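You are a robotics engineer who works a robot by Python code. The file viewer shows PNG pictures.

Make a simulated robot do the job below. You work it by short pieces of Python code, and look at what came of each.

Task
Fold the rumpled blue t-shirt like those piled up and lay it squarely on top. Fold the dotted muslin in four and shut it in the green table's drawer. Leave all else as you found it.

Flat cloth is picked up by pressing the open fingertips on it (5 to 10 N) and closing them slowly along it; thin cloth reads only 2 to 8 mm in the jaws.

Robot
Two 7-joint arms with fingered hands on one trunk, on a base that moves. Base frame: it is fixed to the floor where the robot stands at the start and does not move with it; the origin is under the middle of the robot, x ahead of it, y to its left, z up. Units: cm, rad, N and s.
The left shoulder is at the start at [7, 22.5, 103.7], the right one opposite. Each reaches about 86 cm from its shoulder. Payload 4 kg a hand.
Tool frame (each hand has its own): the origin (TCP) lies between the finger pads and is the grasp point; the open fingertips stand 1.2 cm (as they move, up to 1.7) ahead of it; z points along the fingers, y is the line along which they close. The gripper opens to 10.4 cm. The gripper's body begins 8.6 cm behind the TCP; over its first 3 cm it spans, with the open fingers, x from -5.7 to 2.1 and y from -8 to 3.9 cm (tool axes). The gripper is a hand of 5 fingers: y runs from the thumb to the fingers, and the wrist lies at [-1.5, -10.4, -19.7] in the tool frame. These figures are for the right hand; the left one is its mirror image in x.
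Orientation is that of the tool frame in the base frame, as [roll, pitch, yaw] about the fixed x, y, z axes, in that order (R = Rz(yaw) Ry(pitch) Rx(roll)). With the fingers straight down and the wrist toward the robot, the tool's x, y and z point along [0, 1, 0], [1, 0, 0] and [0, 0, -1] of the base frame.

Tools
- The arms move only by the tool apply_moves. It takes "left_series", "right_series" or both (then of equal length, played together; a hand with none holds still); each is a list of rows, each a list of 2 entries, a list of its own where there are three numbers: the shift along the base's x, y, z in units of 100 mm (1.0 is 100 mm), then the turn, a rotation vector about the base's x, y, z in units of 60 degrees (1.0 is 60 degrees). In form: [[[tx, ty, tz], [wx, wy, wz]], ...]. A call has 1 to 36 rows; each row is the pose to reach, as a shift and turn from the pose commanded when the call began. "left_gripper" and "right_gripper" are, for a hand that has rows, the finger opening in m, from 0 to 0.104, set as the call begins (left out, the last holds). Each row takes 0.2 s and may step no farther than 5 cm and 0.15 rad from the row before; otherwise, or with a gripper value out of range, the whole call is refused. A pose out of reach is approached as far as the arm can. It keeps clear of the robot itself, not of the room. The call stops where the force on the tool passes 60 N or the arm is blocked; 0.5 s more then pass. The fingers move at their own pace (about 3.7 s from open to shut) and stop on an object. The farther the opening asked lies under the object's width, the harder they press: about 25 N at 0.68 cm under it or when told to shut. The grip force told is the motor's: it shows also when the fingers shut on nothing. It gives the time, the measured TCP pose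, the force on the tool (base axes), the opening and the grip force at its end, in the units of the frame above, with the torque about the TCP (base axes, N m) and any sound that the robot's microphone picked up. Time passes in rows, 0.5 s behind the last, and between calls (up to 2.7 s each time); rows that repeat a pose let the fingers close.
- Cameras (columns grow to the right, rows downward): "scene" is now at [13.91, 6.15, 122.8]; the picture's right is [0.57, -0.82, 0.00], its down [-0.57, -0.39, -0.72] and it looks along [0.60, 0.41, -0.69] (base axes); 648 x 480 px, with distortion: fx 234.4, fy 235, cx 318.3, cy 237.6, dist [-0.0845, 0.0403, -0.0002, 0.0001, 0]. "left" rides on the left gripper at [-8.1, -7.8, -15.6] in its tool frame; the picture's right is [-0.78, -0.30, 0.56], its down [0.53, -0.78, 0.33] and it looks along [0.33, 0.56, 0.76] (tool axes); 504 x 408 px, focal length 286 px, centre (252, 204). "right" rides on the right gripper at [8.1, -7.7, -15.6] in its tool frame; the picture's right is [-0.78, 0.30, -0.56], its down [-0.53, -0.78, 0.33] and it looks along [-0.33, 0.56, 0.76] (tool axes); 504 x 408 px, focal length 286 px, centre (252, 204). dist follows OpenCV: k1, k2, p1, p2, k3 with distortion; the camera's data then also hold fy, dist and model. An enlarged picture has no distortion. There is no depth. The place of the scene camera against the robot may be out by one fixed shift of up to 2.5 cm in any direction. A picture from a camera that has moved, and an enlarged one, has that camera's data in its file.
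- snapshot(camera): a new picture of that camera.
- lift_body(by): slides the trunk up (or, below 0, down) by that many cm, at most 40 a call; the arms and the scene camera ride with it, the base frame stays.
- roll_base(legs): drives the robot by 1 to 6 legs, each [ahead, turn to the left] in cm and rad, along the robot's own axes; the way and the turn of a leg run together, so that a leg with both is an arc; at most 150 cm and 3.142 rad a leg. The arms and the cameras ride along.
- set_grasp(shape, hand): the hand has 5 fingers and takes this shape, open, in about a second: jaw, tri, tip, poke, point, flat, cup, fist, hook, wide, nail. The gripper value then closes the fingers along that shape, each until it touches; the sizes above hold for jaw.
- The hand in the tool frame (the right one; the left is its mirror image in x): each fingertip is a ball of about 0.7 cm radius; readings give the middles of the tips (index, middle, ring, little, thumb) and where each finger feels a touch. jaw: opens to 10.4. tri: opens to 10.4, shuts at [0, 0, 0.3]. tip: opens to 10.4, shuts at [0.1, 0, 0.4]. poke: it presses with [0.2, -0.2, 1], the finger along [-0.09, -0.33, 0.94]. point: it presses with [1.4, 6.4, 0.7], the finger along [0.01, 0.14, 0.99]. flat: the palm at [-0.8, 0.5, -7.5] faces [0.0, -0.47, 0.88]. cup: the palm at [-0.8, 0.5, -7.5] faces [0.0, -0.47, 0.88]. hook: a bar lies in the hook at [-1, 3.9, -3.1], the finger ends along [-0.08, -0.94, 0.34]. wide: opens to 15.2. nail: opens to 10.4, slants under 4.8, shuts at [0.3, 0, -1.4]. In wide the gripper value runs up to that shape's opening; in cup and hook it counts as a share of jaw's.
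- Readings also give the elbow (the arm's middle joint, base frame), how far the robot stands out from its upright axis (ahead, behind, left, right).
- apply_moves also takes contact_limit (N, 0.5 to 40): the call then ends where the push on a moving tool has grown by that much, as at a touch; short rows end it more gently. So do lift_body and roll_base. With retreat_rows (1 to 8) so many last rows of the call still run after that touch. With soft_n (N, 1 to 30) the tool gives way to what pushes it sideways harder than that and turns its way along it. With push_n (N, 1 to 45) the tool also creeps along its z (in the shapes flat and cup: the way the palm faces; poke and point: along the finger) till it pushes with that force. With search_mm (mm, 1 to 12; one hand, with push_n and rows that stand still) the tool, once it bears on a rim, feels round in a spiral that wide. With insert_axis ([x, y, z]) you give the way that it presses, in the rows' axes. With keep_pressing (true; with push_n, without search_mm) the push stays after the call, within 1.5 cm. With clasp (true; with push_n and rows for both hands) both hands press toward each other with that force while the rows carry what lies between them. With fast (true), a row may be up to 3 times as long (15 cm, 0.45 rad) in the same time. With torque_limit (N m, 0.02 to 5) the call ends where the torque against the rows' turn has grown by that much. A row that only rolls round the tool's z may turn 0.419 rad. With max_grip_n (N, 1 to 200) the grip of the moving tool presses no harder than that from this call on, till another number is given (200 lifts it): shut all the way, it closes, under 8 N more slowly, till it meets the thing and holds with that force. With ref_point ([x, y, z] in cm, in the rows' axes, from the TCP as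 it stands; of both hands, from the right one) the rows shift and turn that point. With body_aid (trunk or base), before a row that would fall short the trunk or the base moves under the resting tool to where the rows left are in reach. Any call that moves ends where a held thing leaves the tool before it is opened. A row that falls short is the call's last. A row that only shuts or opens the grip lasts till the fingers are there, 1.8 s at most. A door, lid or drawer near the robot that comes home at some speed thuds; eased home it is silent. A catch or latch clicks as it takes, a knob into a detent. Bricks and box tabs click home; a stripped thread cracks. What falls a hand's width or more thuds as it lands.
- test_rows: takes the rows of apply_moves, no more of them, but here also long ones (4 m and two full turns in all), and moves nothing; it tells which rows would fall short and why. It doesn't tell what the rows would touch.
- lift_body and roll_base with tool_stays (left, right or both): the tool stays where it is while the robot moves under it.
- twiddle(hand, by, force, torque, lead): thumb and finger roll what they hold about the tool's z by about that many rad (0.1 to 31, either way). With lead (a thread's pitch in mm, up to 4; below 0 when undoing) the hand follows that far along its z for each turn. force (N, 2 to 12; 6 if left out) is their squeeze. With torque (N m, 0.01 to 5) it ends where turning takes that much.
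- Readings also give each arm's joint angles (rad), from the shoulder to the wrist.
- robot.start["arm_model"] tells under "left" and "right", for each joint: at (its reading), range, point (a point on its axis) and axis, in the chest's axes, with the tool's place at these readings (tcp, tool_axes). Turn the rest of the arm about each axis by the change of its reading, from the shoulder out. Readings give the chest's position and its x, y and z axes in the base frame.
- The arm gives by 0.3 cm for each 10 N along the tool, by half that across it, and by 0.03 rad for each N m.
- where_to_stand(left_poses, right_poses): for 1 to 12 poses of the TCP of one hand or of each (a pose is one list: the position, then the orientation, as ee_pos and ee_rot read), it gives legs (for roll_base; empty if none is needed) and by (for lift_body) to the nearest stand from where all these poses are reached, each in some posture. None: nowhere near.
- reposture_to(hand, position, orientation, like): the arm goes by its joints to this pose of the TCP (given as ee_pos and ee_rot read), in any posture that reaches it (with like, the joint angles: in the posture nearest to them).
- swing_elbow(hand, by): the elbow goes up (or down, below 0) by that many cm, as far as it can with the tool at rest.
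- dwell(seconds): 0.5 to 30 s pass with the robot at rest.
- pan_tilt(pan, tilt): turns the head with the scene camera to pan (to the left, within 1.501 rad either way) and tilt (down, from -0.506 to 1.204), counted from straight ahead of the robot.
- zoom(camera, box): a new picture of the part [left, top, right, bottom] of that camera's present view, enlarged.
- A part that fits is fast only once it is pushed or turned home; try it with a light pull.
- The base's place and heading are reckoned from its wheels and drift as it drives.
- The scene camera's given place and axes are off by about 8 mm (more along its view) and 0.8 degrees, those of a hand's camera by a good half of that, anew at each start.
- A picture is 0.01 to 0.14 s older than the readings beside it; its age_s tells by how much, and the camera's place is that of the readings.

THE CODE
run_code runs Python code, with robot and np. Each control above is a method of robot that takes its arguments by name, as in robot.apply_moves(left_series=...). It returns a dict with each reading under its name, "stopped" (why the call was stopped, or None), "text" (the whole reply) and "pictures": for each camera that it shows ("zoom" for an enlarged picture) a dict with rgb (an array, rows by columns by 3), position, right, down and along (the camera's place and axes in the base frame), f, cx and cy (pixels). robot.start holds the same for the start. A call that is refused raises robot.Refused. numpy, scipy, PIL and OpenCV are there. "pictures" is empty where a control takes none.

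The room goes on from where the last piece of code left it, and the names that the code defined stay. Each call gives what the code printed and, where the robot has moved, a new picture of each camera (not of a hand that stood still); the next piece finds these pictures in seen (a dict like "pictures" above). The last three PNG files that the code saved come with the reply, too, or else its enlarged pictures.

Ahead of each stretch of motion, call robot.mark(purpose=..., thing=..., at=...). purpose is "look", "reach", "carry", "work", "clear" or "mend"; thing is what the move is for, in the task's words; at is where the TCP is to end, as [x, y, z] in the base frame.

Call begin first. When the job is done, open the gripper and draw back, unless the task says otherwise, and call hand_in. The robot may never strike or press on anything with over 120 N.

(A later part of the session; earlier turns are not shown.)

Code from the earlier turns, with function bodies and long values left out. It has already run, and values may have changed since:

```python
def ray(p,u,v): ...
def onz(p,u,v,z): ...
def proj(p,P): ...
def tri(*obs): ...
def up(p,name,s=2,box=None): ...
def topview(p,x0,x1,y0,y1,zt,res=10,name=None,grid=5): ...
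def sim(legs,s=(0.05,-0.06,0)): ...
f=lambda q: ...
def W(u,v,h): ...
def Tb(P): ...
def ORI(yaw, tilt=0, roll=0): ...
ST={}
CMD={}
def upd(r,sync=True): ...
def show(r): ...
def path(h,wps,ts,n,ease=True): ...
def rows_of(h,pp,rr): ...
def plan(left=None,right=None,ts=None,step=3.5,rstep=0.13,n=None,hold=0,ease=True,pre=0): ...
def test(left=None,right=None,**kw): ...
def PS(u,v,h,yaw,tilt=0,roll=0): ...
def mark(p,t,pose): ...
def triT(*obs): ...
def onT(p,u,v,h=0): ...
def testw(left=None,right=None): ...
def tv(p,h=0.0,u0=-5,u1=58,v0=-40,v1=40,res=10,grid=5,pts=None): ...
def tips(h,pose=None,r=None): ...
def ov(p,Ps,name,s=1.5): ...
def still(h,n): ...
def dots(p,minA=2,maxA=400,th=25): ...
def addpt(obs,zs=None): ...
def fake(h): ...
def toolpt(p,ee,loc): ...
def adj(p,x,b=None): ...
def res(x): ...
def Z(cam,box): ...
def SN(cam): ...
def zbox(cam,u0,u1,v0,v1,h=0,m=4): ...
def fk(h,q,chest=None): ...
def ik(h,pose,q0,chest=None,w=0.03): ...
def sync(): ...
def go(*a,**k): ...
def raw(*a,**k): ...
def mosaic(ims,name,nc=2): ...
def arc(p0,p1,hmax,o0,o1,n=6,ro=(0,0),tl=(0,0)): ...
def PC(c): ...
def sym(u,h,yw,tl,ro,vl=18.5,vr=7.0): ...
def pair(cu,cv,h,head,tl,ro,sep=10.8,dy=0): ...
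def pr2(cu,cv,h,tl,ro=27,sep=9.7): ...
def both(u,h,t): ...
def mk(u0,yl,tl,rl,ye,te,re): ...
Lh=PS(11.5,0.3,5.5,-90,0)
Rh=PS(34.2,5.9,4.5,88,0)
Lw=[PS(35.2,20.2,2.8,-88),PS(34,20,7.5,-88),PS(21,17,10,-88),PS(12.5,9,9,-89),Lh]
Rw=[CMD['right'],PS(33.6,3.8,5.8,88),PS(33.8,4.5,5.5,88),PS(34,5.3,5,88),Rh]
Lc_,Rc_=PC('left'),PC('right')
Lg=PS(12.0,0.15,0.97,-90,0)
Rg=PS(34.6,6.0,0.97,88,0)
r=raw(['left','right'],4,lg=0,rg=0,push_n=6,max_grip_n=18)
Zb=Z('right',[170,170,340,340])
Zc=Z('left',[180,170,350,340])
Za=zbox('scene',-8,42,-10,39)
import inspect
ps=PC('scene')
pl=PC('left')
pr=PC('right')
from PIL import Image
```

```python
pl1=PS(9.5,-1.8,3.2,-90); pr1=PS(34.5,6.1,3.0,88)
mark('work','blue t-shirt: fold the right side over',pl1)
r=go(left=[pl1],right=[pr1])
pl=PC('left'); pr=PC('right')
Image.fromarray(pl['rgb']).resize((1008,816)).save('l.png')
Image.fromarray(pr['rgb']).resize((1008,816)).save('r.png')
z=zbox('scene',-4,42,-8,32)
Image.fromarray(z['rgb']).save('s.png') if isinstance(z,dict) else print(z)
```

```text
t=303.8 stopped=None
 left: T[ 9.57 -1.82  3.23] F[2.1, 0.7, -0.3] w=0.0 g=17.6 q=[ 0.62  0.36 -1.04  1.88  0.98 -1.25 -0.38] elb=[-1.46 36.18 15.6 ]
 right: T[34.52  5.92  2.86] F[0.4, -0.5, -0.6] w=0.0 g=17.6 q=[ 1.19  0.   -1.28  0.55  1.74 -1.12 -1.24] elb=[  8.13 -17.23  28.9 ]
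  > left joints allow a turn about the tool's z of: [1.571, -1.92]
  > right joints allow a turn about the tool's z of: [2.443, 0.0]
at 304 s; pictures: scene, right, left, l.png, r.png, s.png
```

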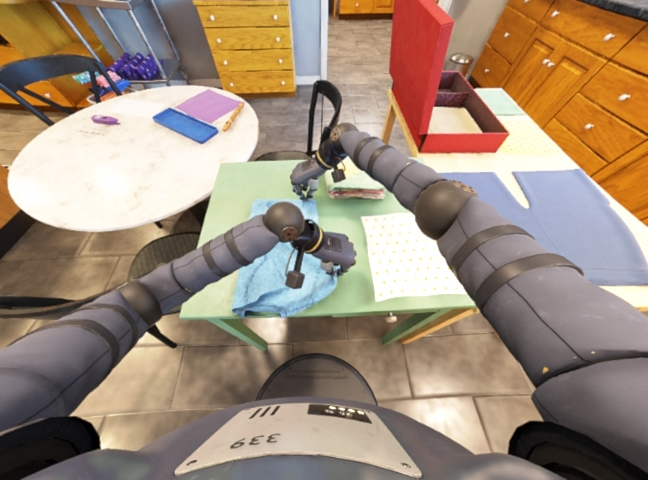

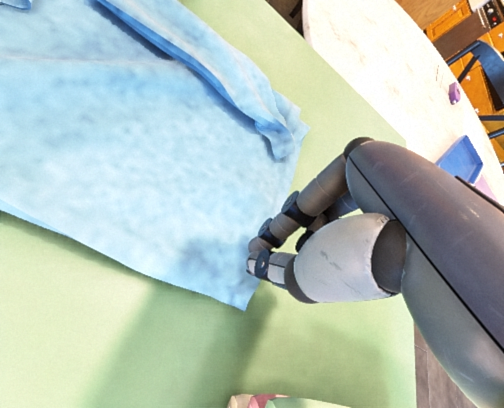

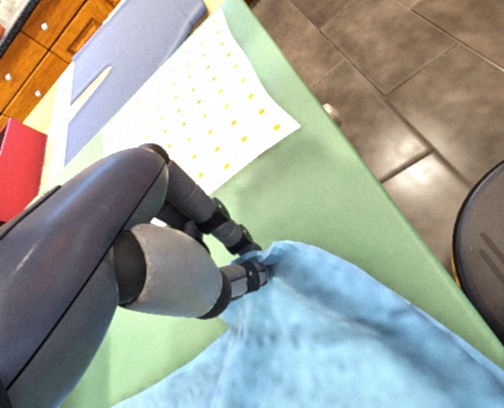

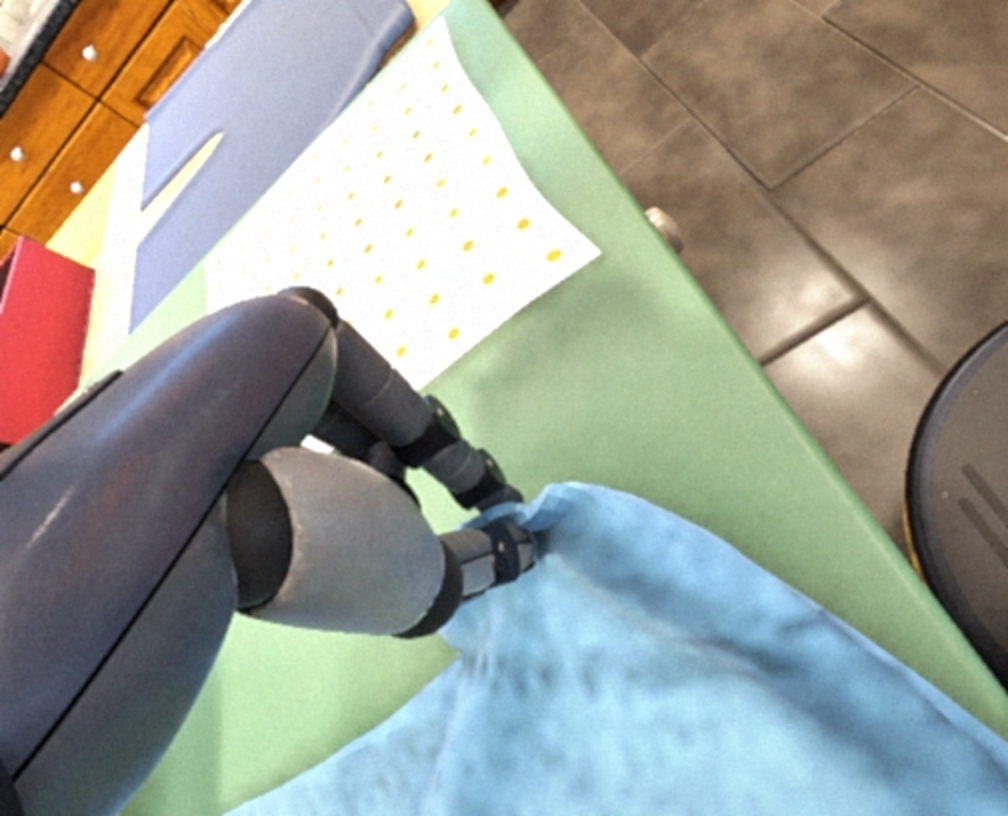

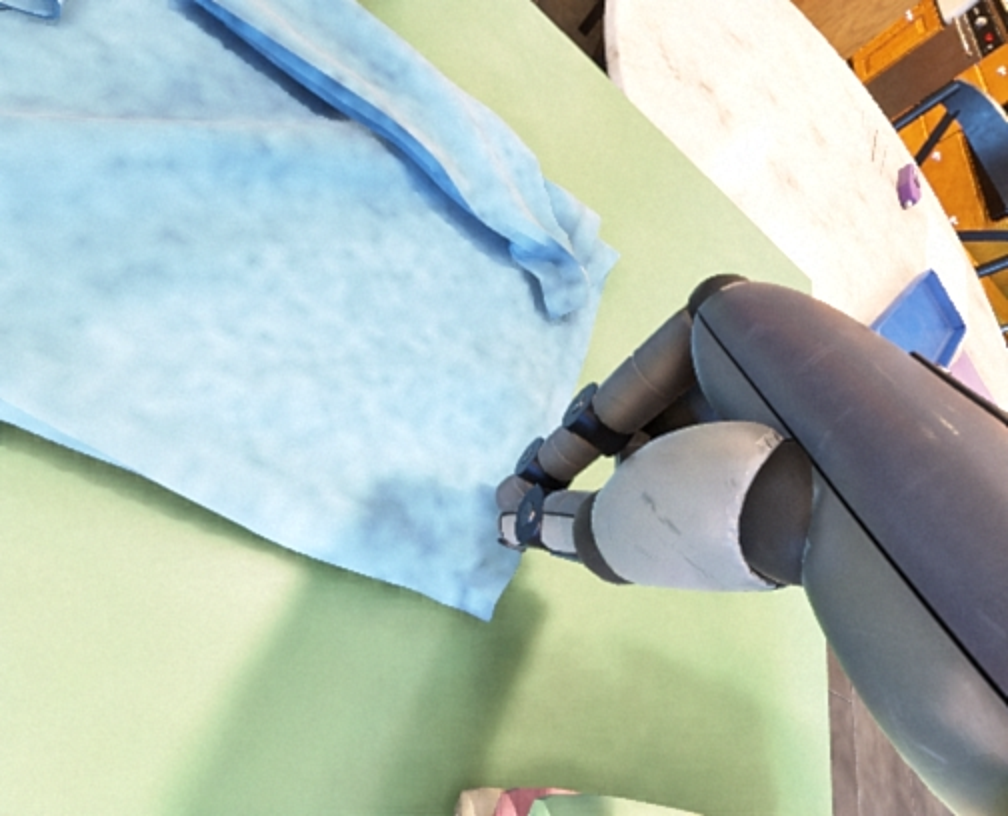

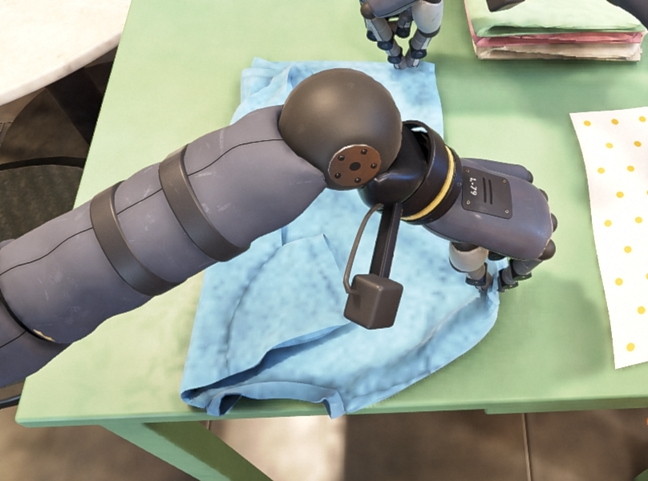

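```python
a=tv(pr,0.4,15,42,-3,30,res=25,grid=2); a.save('a.png')
b=tv(z,0.6,-5,42,-10,32,res=20,grid=2); b.save('b.png')
print(onT(pr,245,310,0.3), onT(pr,150,284,0.3), onT(pr,0,210,0.4))
print(tips('right'))
```

```text
[35.95  2.72  0.3 ] [29.27  1.76  0.3 ] [21.11  2.05  0.4 ]
[[89.01 61.42 86.69]
 [90.18 61.04 92.89]
 [91.81 60.8  93.53]
 [93.   60.97 94.  ]
 [89.45 60.7  86.61]]
at 304 s; pictures: a.png, b.png
```

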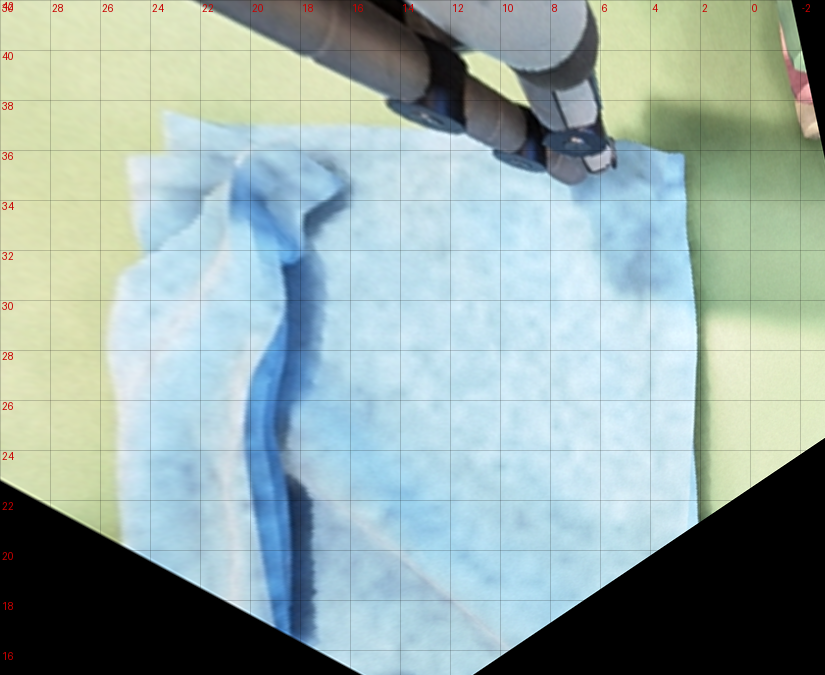

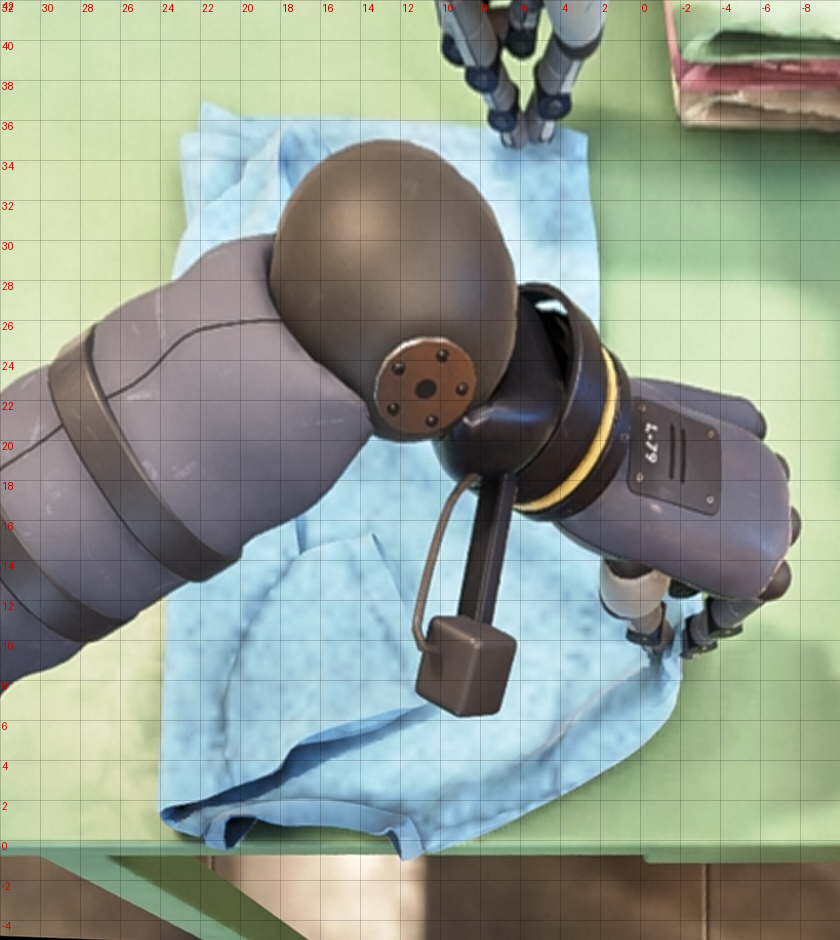

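```python
p=PS(33.8,4.3,0.95,88)
mark('mend','blue t-shirt: pinch the right hem corner again',p)
r=go(right=[PS(34.1,4.9,3.0,88),PS(33.8,4.3,2.4,88),p],ts=[1,2,3],rg=3.3,n=7)
r=raw(['right'],9,rg=0,push_n=6,max_grip_n=18)
pr=PC('right')
Image.fromarray(pr['rgb']).resize((1008,816)).save('r.png')
z=zbox('scene',26,42,-4,16)
Image.fromarray(z['rgb']).save('s.png')
t=tips('right'); print([Tb(x) for x in t[[0,4]]], np.linalg.norm(t[0]-t[4]))
```

```text
t=306.2 stopped=None
 left: T[ 9.57 -1.78  3.21] F[1.5, -0.1, -0.5] w=0.0 g=18.2 q=[ 0.62  0.36 -1.04  1.88  0.98 -1.25 -0.38] elb=[-1.44 36.28 15.7 ]
 right: T[33.88  4.43  1.16] F[0.1, 0.3, 3.5] w=3.3 g=0.1 q=[ 1.14  0.07 -1.27  0.63  1.73 -1.09 -1.24] elb=[  7.52 -19.37  27.5 ]
  > right joints allow a turn about the tool's z of: [2.618, -0.175]
t=310.0 stopped=None
 left: T[ 9.57 -1.77  3.2 ] F[1.6, -0.2, -0.4] w=0.0 g=18.0 q=[ 0.62  0.36 -1.04  1.88  0.98 -1.25 -0.38] elb=[-1.44 36.28 15.7 ]
 right: T[33.88  4.4   1.14] F[1.9, 0.6, 5.9] w=0.0 g=17.7 q=[ 1.14  0.07 -1.26  0.64  1.72 -1.09 -1.24] elb=[  7.5  -19.47  27.5 ]
  > right joints allow a turn about the tool's z of: [2.618, -0.175]
[array([33.63,  5.04,  0.63]), array([33.86,  3.52,  0.75])] 1.5430813329179998
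at 310 s; pictures: scene, right, r.png, s.png
```

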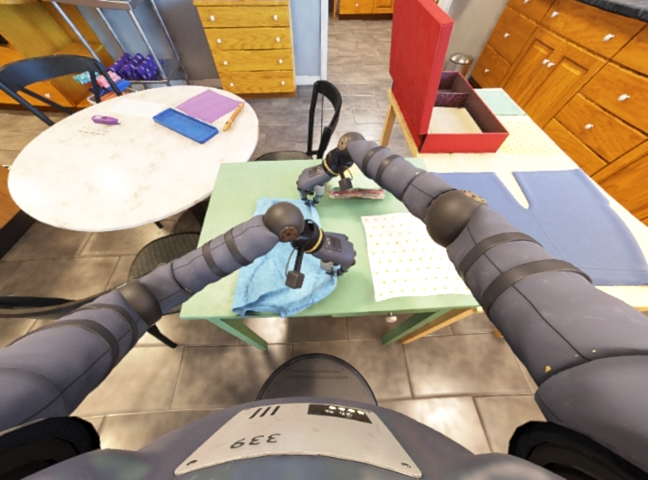

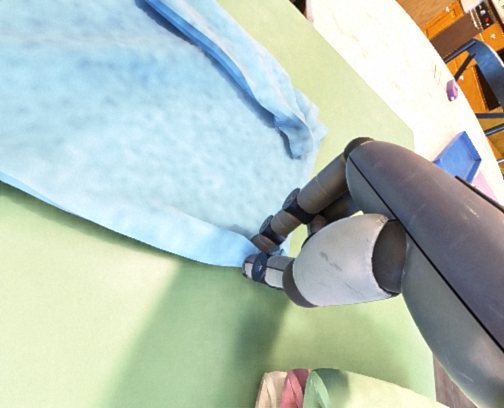

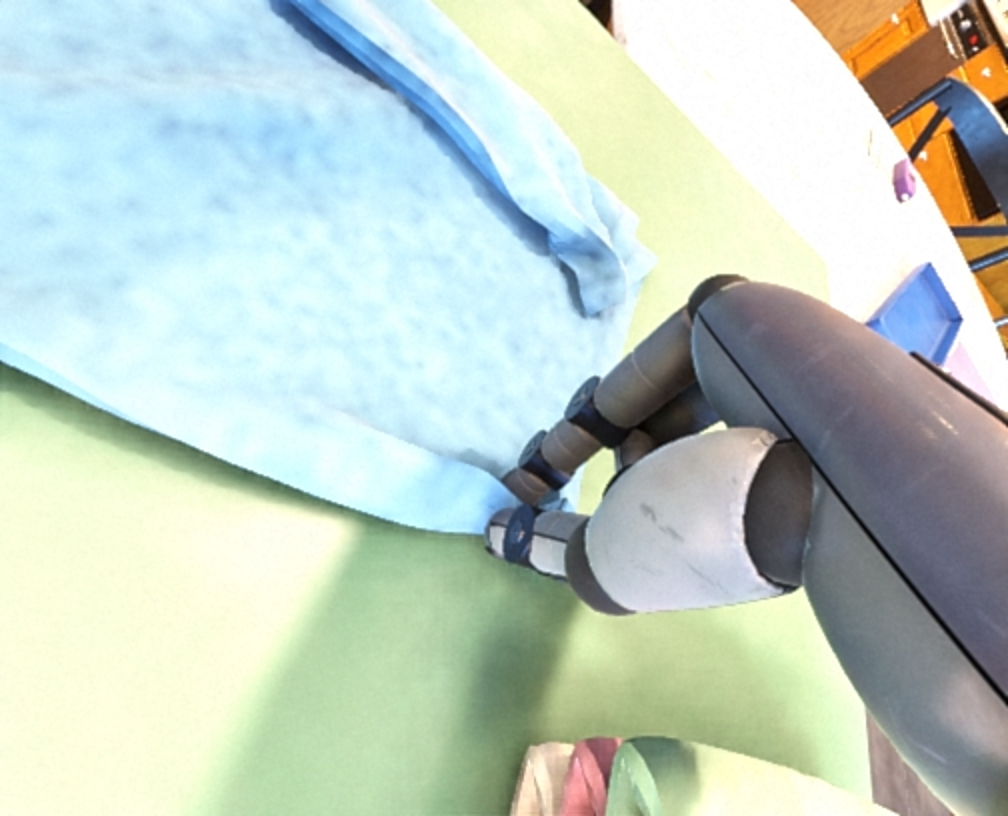

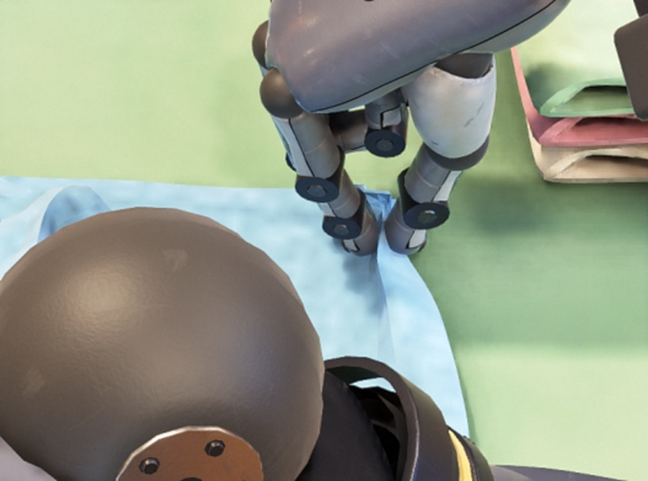

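```python
z=zbox('scene',-4,42,-8,32)
b=tv(z,0.7,-5,42,-10,32,res=20,grid=2); b.save('b.png')
a=tv(pr,0.8,15,42,-3,30,res=25,grid=2); a.save('a.png')
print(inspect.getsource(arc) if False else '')
for q in arc((33.9,4.4,1.1),(33.9,12,2.0),5,88,88): print(Tb(q[0]))
```

```text
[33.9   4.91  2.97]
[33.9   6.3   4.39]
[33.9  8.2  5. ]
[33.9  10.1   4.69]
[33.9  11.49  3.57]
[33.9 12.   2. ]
at 310 s; pictures: b.png, a.png
```

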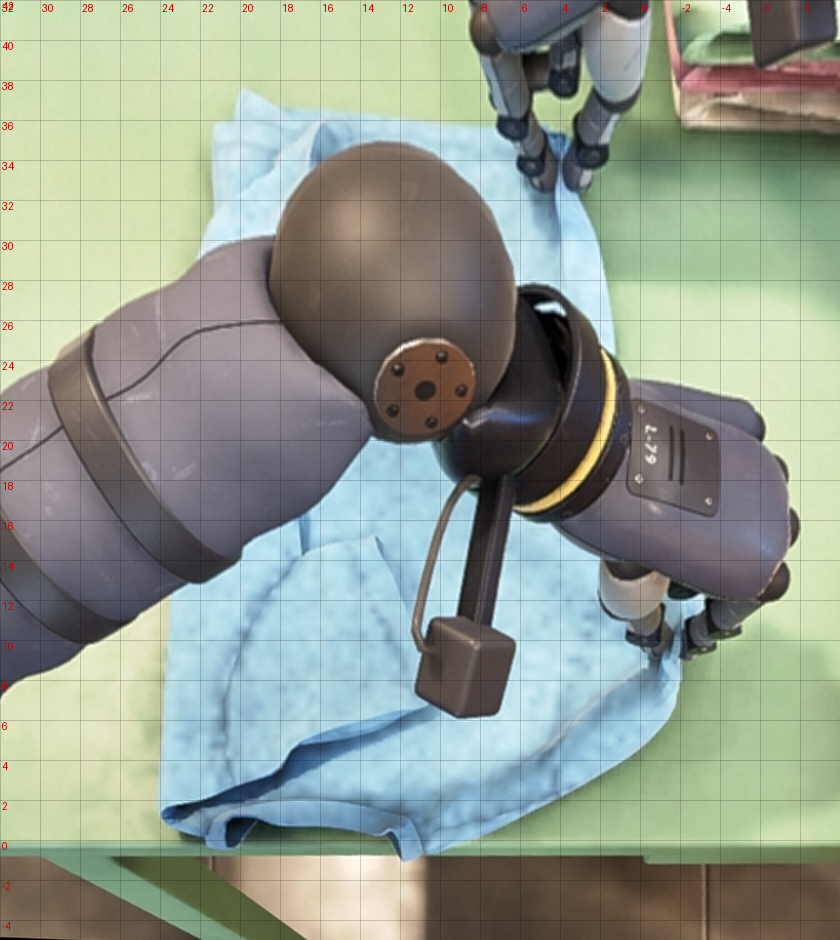

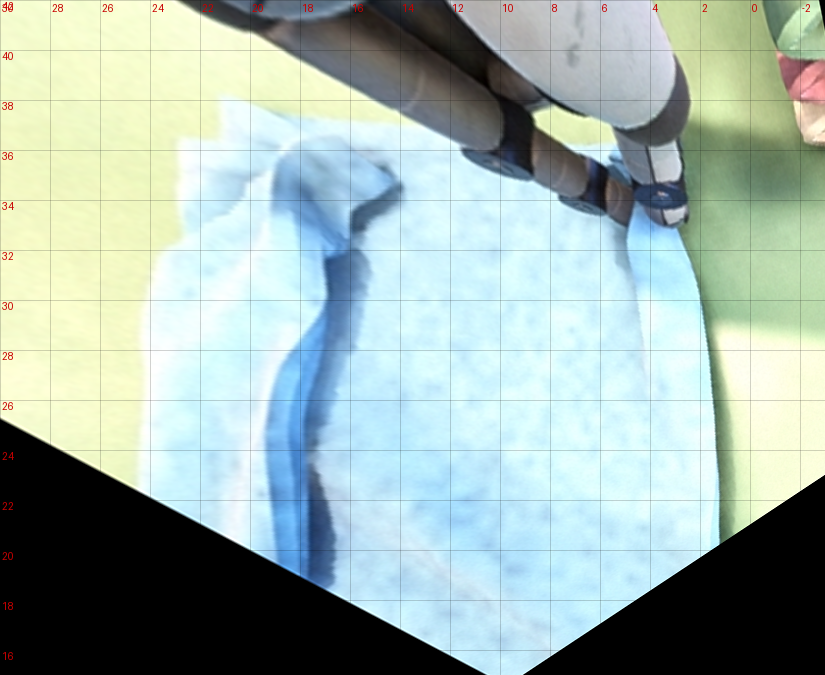

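```python
L=arc((9.57,-1.8,3.2),(10.4,17.0,3.6),10,-90,-90)
R=arc((33.9,4.4,1.1),(34.1,9.2,2.8),4.2,88,88)
mark('work','blue t-shirt: fold the right side over',L[-1])
r=go(left=L,right=R,ts=[1,2,3,4,5,6],n=14)
pl=PC('left'); pr=PC('right')
Image.fromarray(pl['rgb']).resize((1008,816)).save('l.png')
a=tv(pr,0.8,12,42,-3,30,res=25,grid=2); a.save('a.png')
z=zbox('scene',-4,42,-8,32)
b=tv(z,0.7,-5,42,-6,32,res=20,grid=2); b.save('b.png')
```

```text
t=313.9 stopped=None
 left: T[10.37 16.89  3.66] F[-0.5, -0.3, 0.4] w=0.0 g=17.7 q=[ 0.47  0.85 -0.79  2.03  1.34 -1.19 -0.73] elb=[-8.49 50.53 21.  ]
 right: T[34.11  8.98  2.75] F[0.3, -1.3, 0.7] w=0.0 g=18.4 q=[ 1.21 -0.07 -1.33  0.49  1.78 -1.09 -1.23] elb=[  8.16 -14.91  29.4 ]
  > left joints allow a turn about the tool's z of: [3.142, -2.618]
  > right joints allow a turn about the tool's z of: [2.443, 0.0]
at 315 s; pictures: scene, right, left, l.png, a.png, b.png
```

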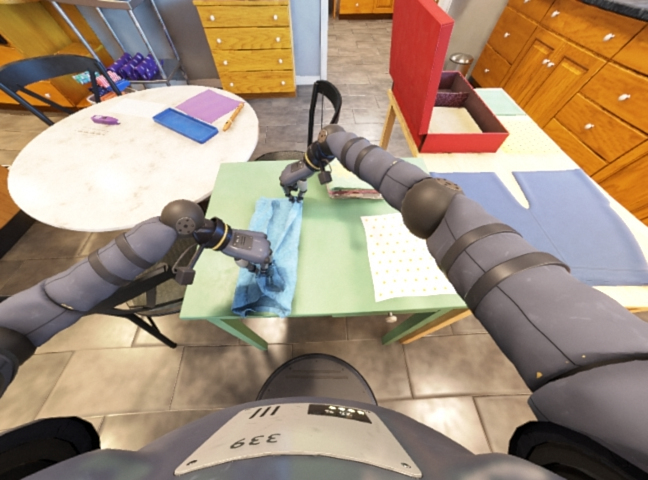

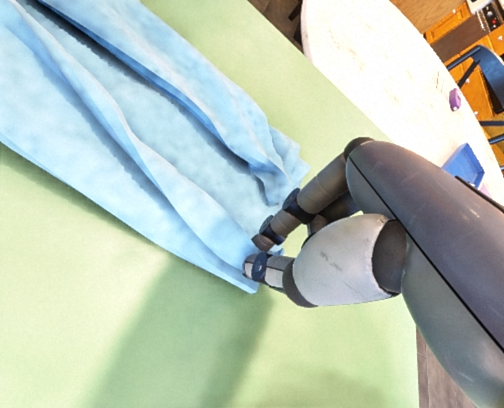

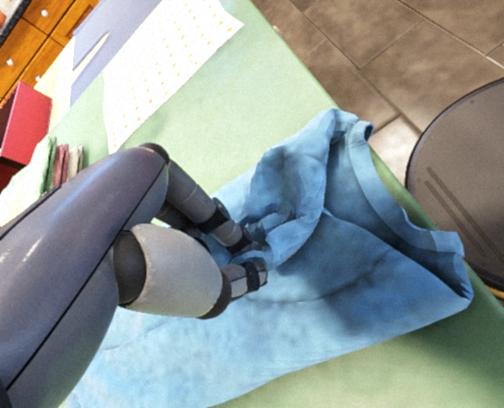

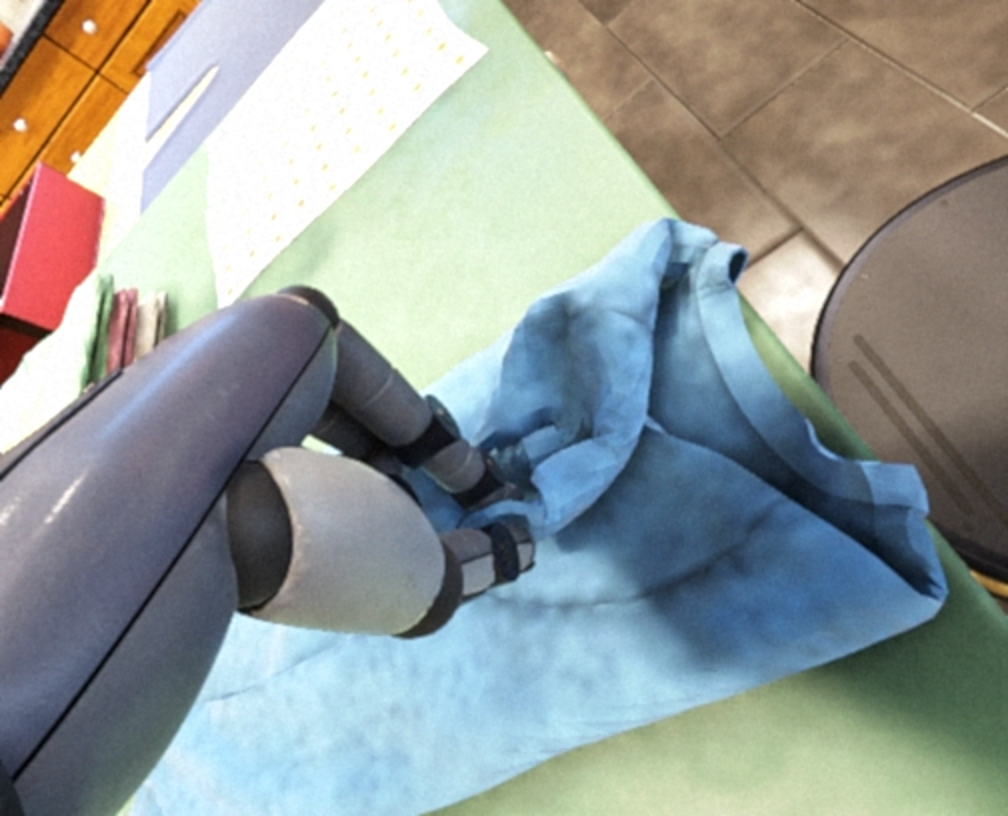

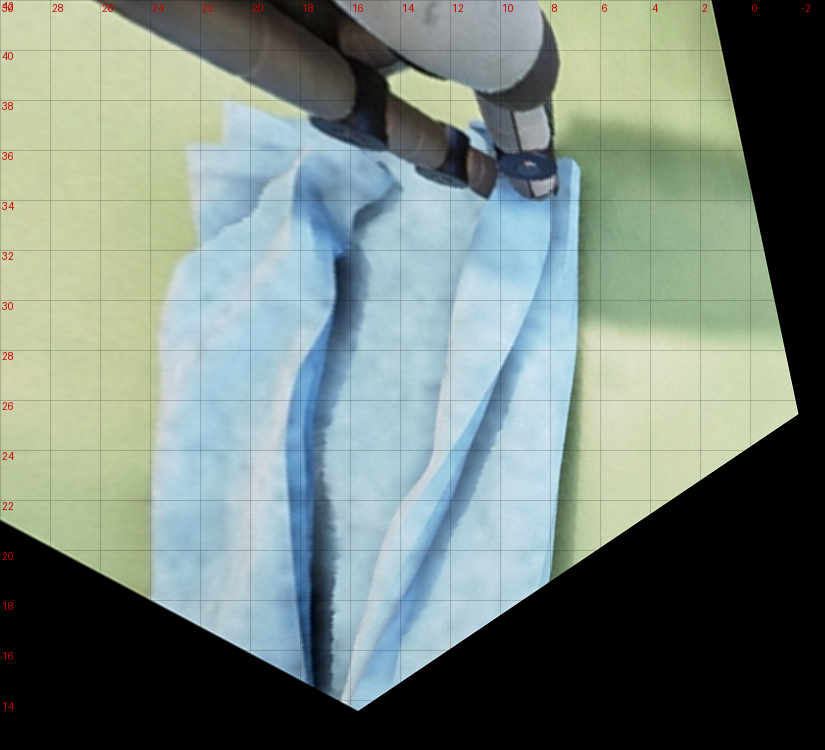

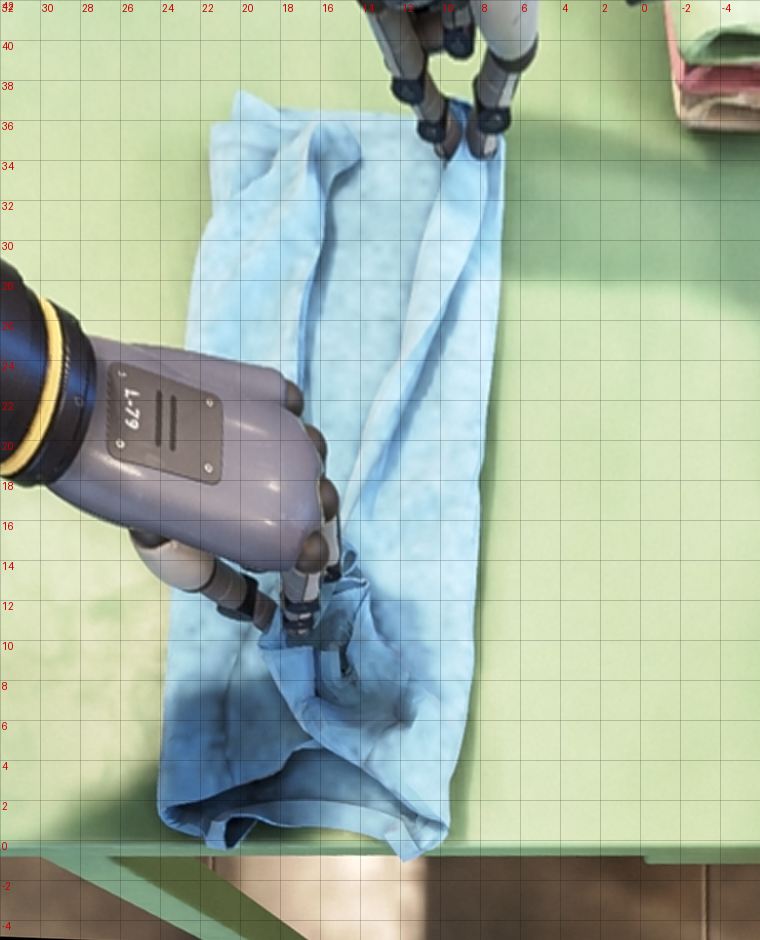

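```python
L=[PS(10.5,18.0,3.1,-90),PS(10.6,19.6,3.0,-90),PS(10.8,21.0,4.5,-90),PS(12,22.5,9,-80)]
R=[PS(34.1,9.8,2.3,88),PS(34.1,10.6,2.3,88),PS(34.1,11.2,4.2,88),PS(33.8,10.5,9,72)]
mark('clear','blue t-shirt',L[-1])
r=go(left=L,right=R,ts=[1,2,3,4],n=9,lg=2.0,rg=2.0)
pl=PC('left'); pr=PC('right')
Image.fromarray(pl['rgb']).resize((1008,816)).save('l.png')
Image.fromarray(pr['rgb']).resize((1008,816)).save('r.png')
z=zbox('scene',-4,42,-8,32)
b=tv(z,0.7,-5,42,-6,32,res=20,grid=2); b.save('b.png')
```

```text
t=318.3 stopped=None
 left: T[12.03 22.57  8.96] F[1.7, -1.0, -0.8] w=2.12 g=0.1 q=[ 0.46  1.04 -0.65  2.11  1.46 -1.17 -0.62] elb=[-10.63  54.57  25.4 ]
 right: T[33.74 10.63  9.01] F[0.9, -0.9, -0.2] w=2.4 g=0.0 q=[ 1.31  0.1  -1.47  0.95  1.65 -0.91 -0.58] elb=[  9.06 -20.6   32.1 ]
  > left joints allow a turn about the tool's z of: [3.142, -1.745]
  > right joints allow a turn about the tool's z of: [2.094, -0.349]
at 318 s; pictures: scene, right, left, l.png, r.png, b.png
```

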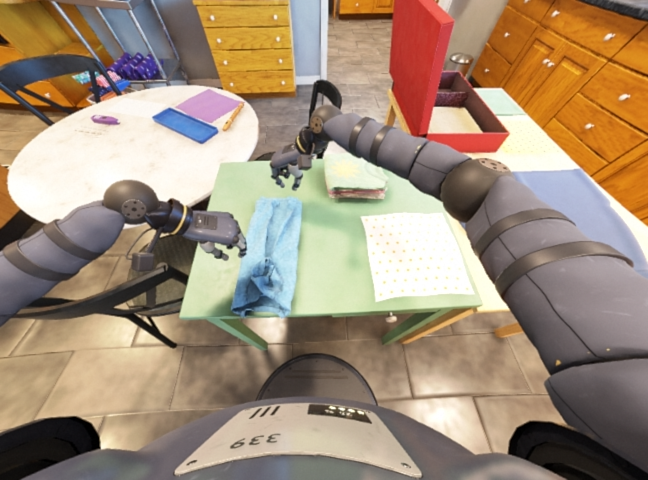

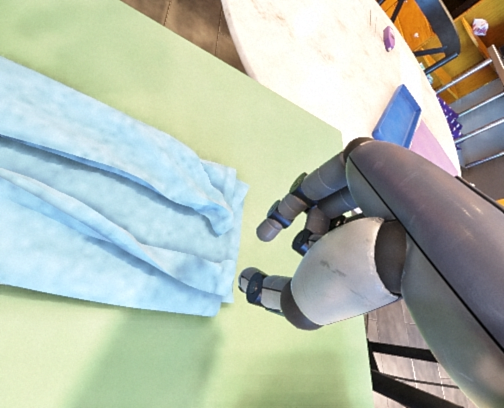

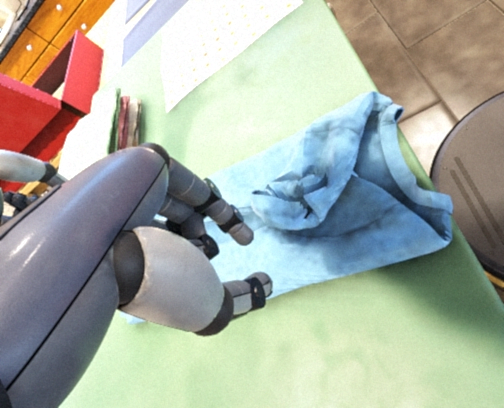

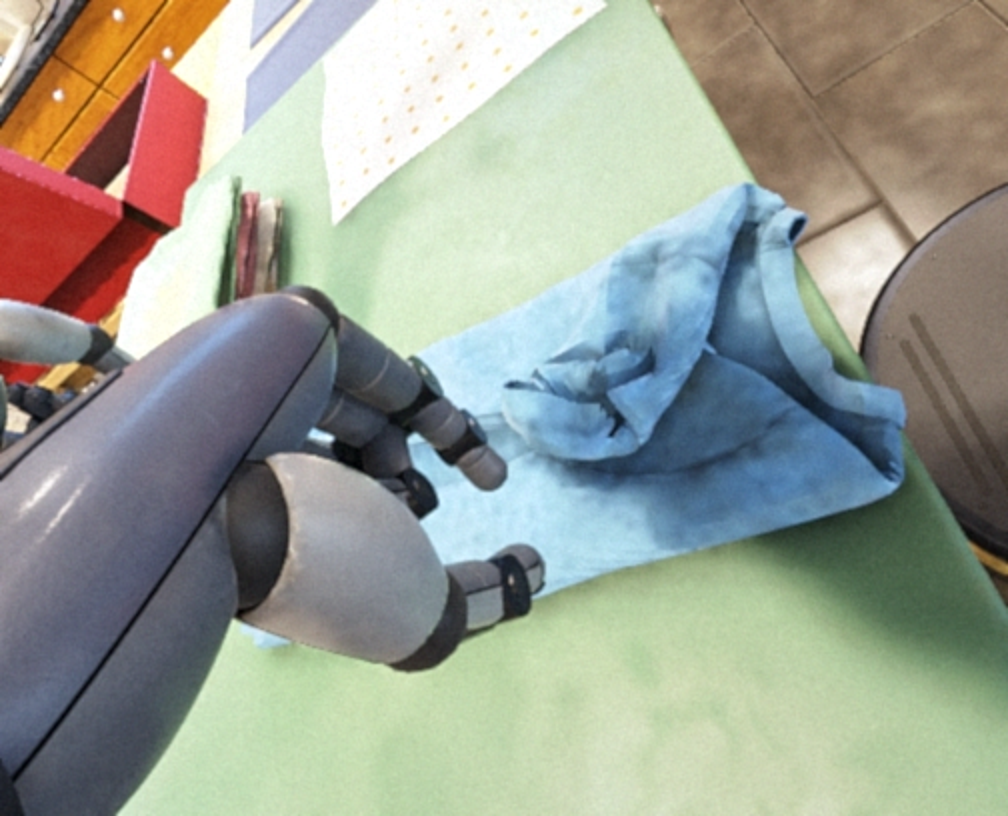

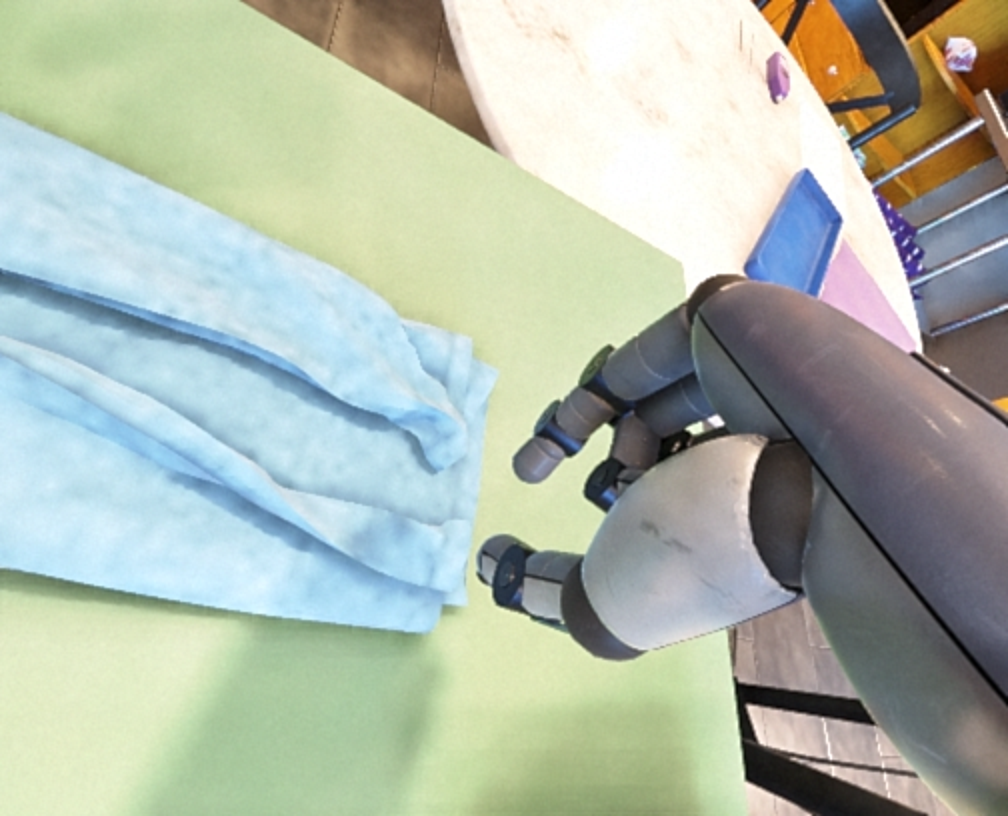

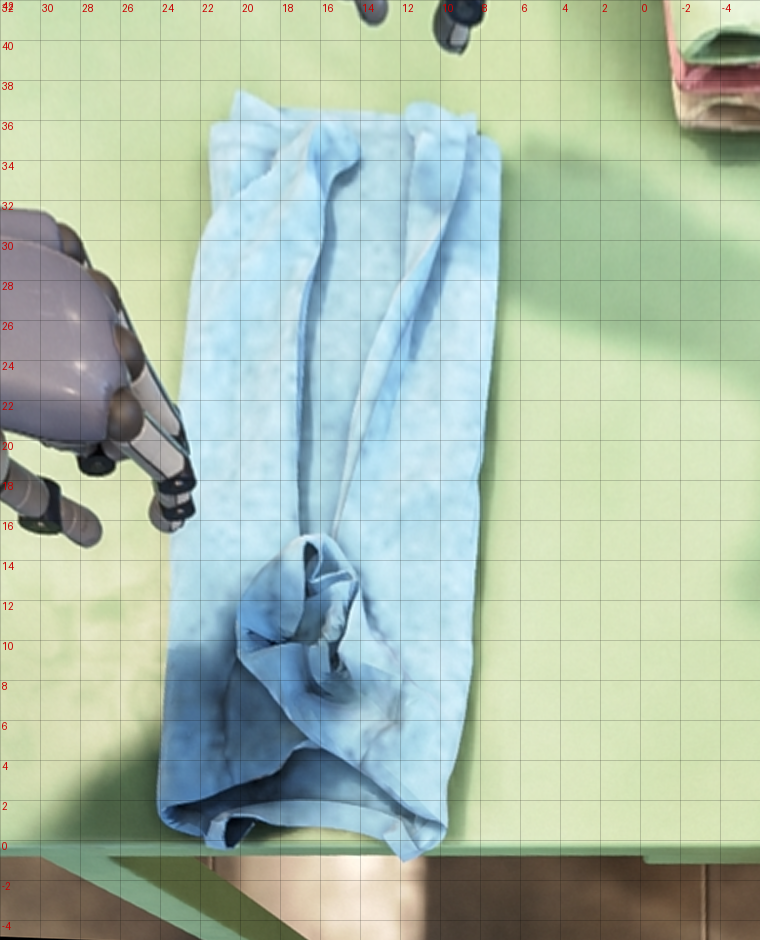

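```python
z1=Z('left',[230,130,370,250]); Image.fromarray(z1['rgb']).resize((1008,864)).save('l.png')
z2=zbox('scene',3,18,8,24,h=2,m=2); Image.fromarray(z2['rgb']).resize((z2['rgb'].shape[1]*3//2,z2['rgb'].shape[0]*3//2)).save('s.png')
print(z1['rgb'].shape,z2['rgb'].shape)
mosaic([tv(z1,2.5,3,18,8,24,res=40,grid=1),tv(z2,2.5,3,18,8,24,res=40,grid=1)]).save('m.png') 
```

```text
(408, 504, 3) (481, 648, 3)
Traceback (most recent call last):
  File "code130", line 5, in <module>
    mosaic([tv(z1,2.5,3,18,8,24,res=40,grid=1),tv(z2,2.5,3,18,8,24,res=40,grid=1)]).save('m.png')
    ~~~~~~^^^^^^^^^^^^^^^^^^^^^^^^^^^^^^^^^^^^^^^^^^^^^^^^^^^^^^^^^^^^^^^^^^^^^^^^^
TypeError: mosaic() missing 1 required positional argument: 'name'
at 318 s; pictures: l.png, s.png
```

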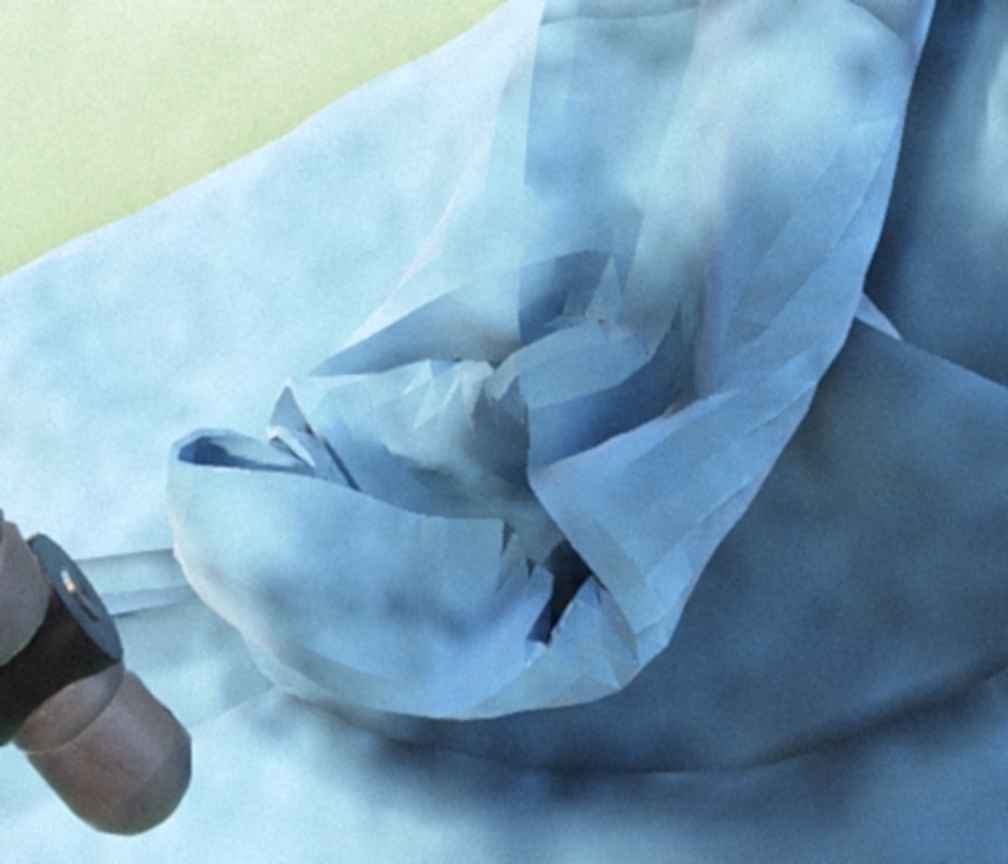

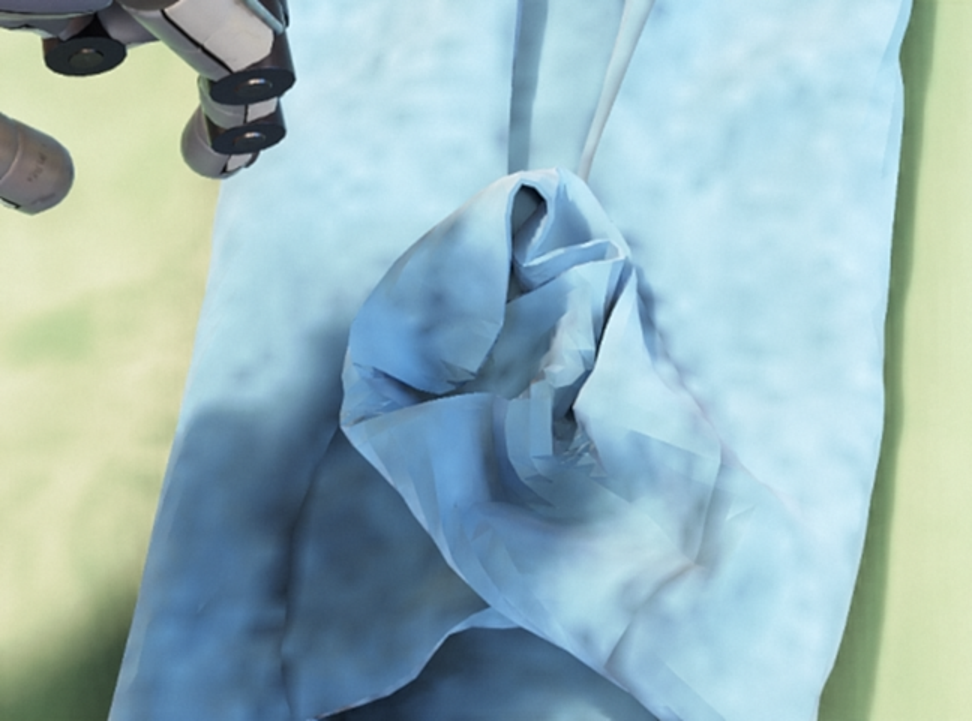

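```python
pairs={'tipfar':((180,455),(525,187)),'cornerA':((505,520),(470,378)),'cornerB':((530,480),(497,397)),'out':((665,645),(343,425)),'pt':((290,380),(628,255)),'ridge':((515,375),(540,385)),'ridge2':((650,355),(538,458)),'shoulder':((895,335),(450,632))}
for k,(a_,b_) in pairs.items():
    print(k, triT((z1,a_[0]/2,a_[1]*408/864),(z2,b_[0]/1.5,b_[1]/1.5)))
mosaic([tv(z1,2.5,3,18,8,24,res=40,grid=1),tv(z2,2.5,3,18,8,24,res=40,grid=1)],'m.png')
```

```text
tipfar (array([12.92, 15.62,  4.84]), [0.22, 0.22])
cornerA (array([ 9.8 , 17.01,  2.15]), [0.23, 0.23])
cornerB (array([ 9.46, 16.47,  1.83]), [0.21, 0.21])
out (array([ 8.42, 19.49,  2.5 ]), [0.01, 0.01])
pt (array([12.3 , 13.77,  2.51]), [0.15, 0.15])
ridge (array([ 9.19, 15.41,  2.62]), [0.05, 0.05])
ridge2 (array([ 7.75, 15.51,  1.82]), [0.07, 0.07])
shoulder (array([ 4.49, 16.93,  1.82]), [0.34, 0.34])
at 318 s; pictures: m.png
```

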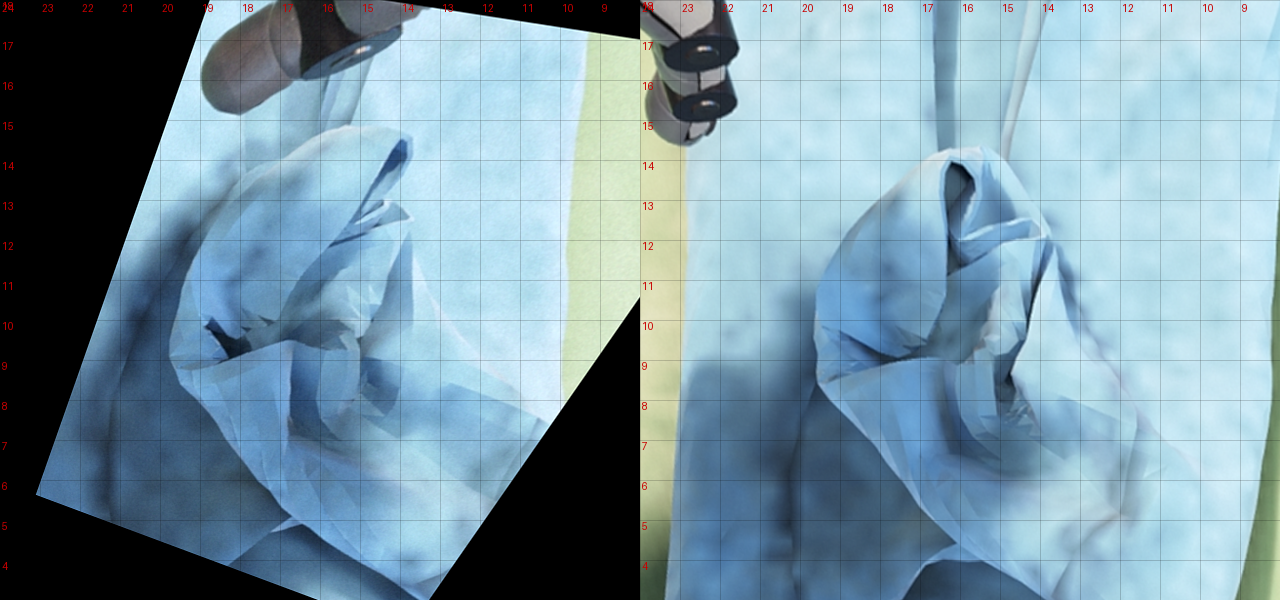

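```python
p=PS(10.7,15.6,2.35,-90)
mark('mend','blue t-shirt: draw the curled right cuff flat',p)
r=go(left=[PS(11,17,6.5,-90),PS(10.7,15.6,4.5,-90),p],ts=[1.5,2.2,3],n=7,lg=2.2)
r=raw(['left'],5,lg=0,max_grip_n=18)
z2=zbox('scene',2,18,7,26,h=2,m=2); z1=Z('left',[190,170,350,300])
Image.fromarray(z1['rgb']).resize((1008,816)).save('l.png')
Image.fromarray(z2['rgb']).save('s.png')
t=tips('left'); print([Tb(x) for x in t[[0,4]]], np.linalg.norm(t[0]-t[4]))
```

```text
t=320.1 stopped=None
 left: T[10.72 15.61  2.38] F[0.4, 0.3, 0.8] w=2.28 g=0.2 q=[ 0.48  0.81 -0.82  2.    1.3  -1.18 -0.71] elb=[-8.03 49.45 20.1 ]
 right: T[33.75 10.6   9.04] F[1.6, -0.8, 0.3] w=2.4 g=0.1 q=[ 1.31  0.1  -1.47  0.95  1.65 -0.91 -0.58] elb=[  9.06 -20.6   32.1 ]
  > left joints allow a turn about the tool's z of: [3.142, -2.618]
t=323.0 stopped=None
 left: T[10.72 15.62  2.35] F[0.2, 0.5, 1.0] w=0.0 g=18.1 q=[ 0.47  0.81 -0.82  2.    1.3  -1.18 -0.71] elb=[-8.03 49.45 20.  ]
 right: T[33.76 10.61  9.04] F[1.7, -0.8, 0.3] w=2.4 g=0.0 q=[ 1.31  0.1  -1.47  0.95  1.65 -0.91 -0.58] elb=[  9.06 -20.6   32.1 ]
  > left joints allow a turn about the tool's z of: [3.142, -2.618]
[array([10.51, 15.45,  1.97]), array([11.22, 16.05,  2.07])] 0.9362157870918412
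at 323 s; pictures: scene, left, l.png, s.png
```

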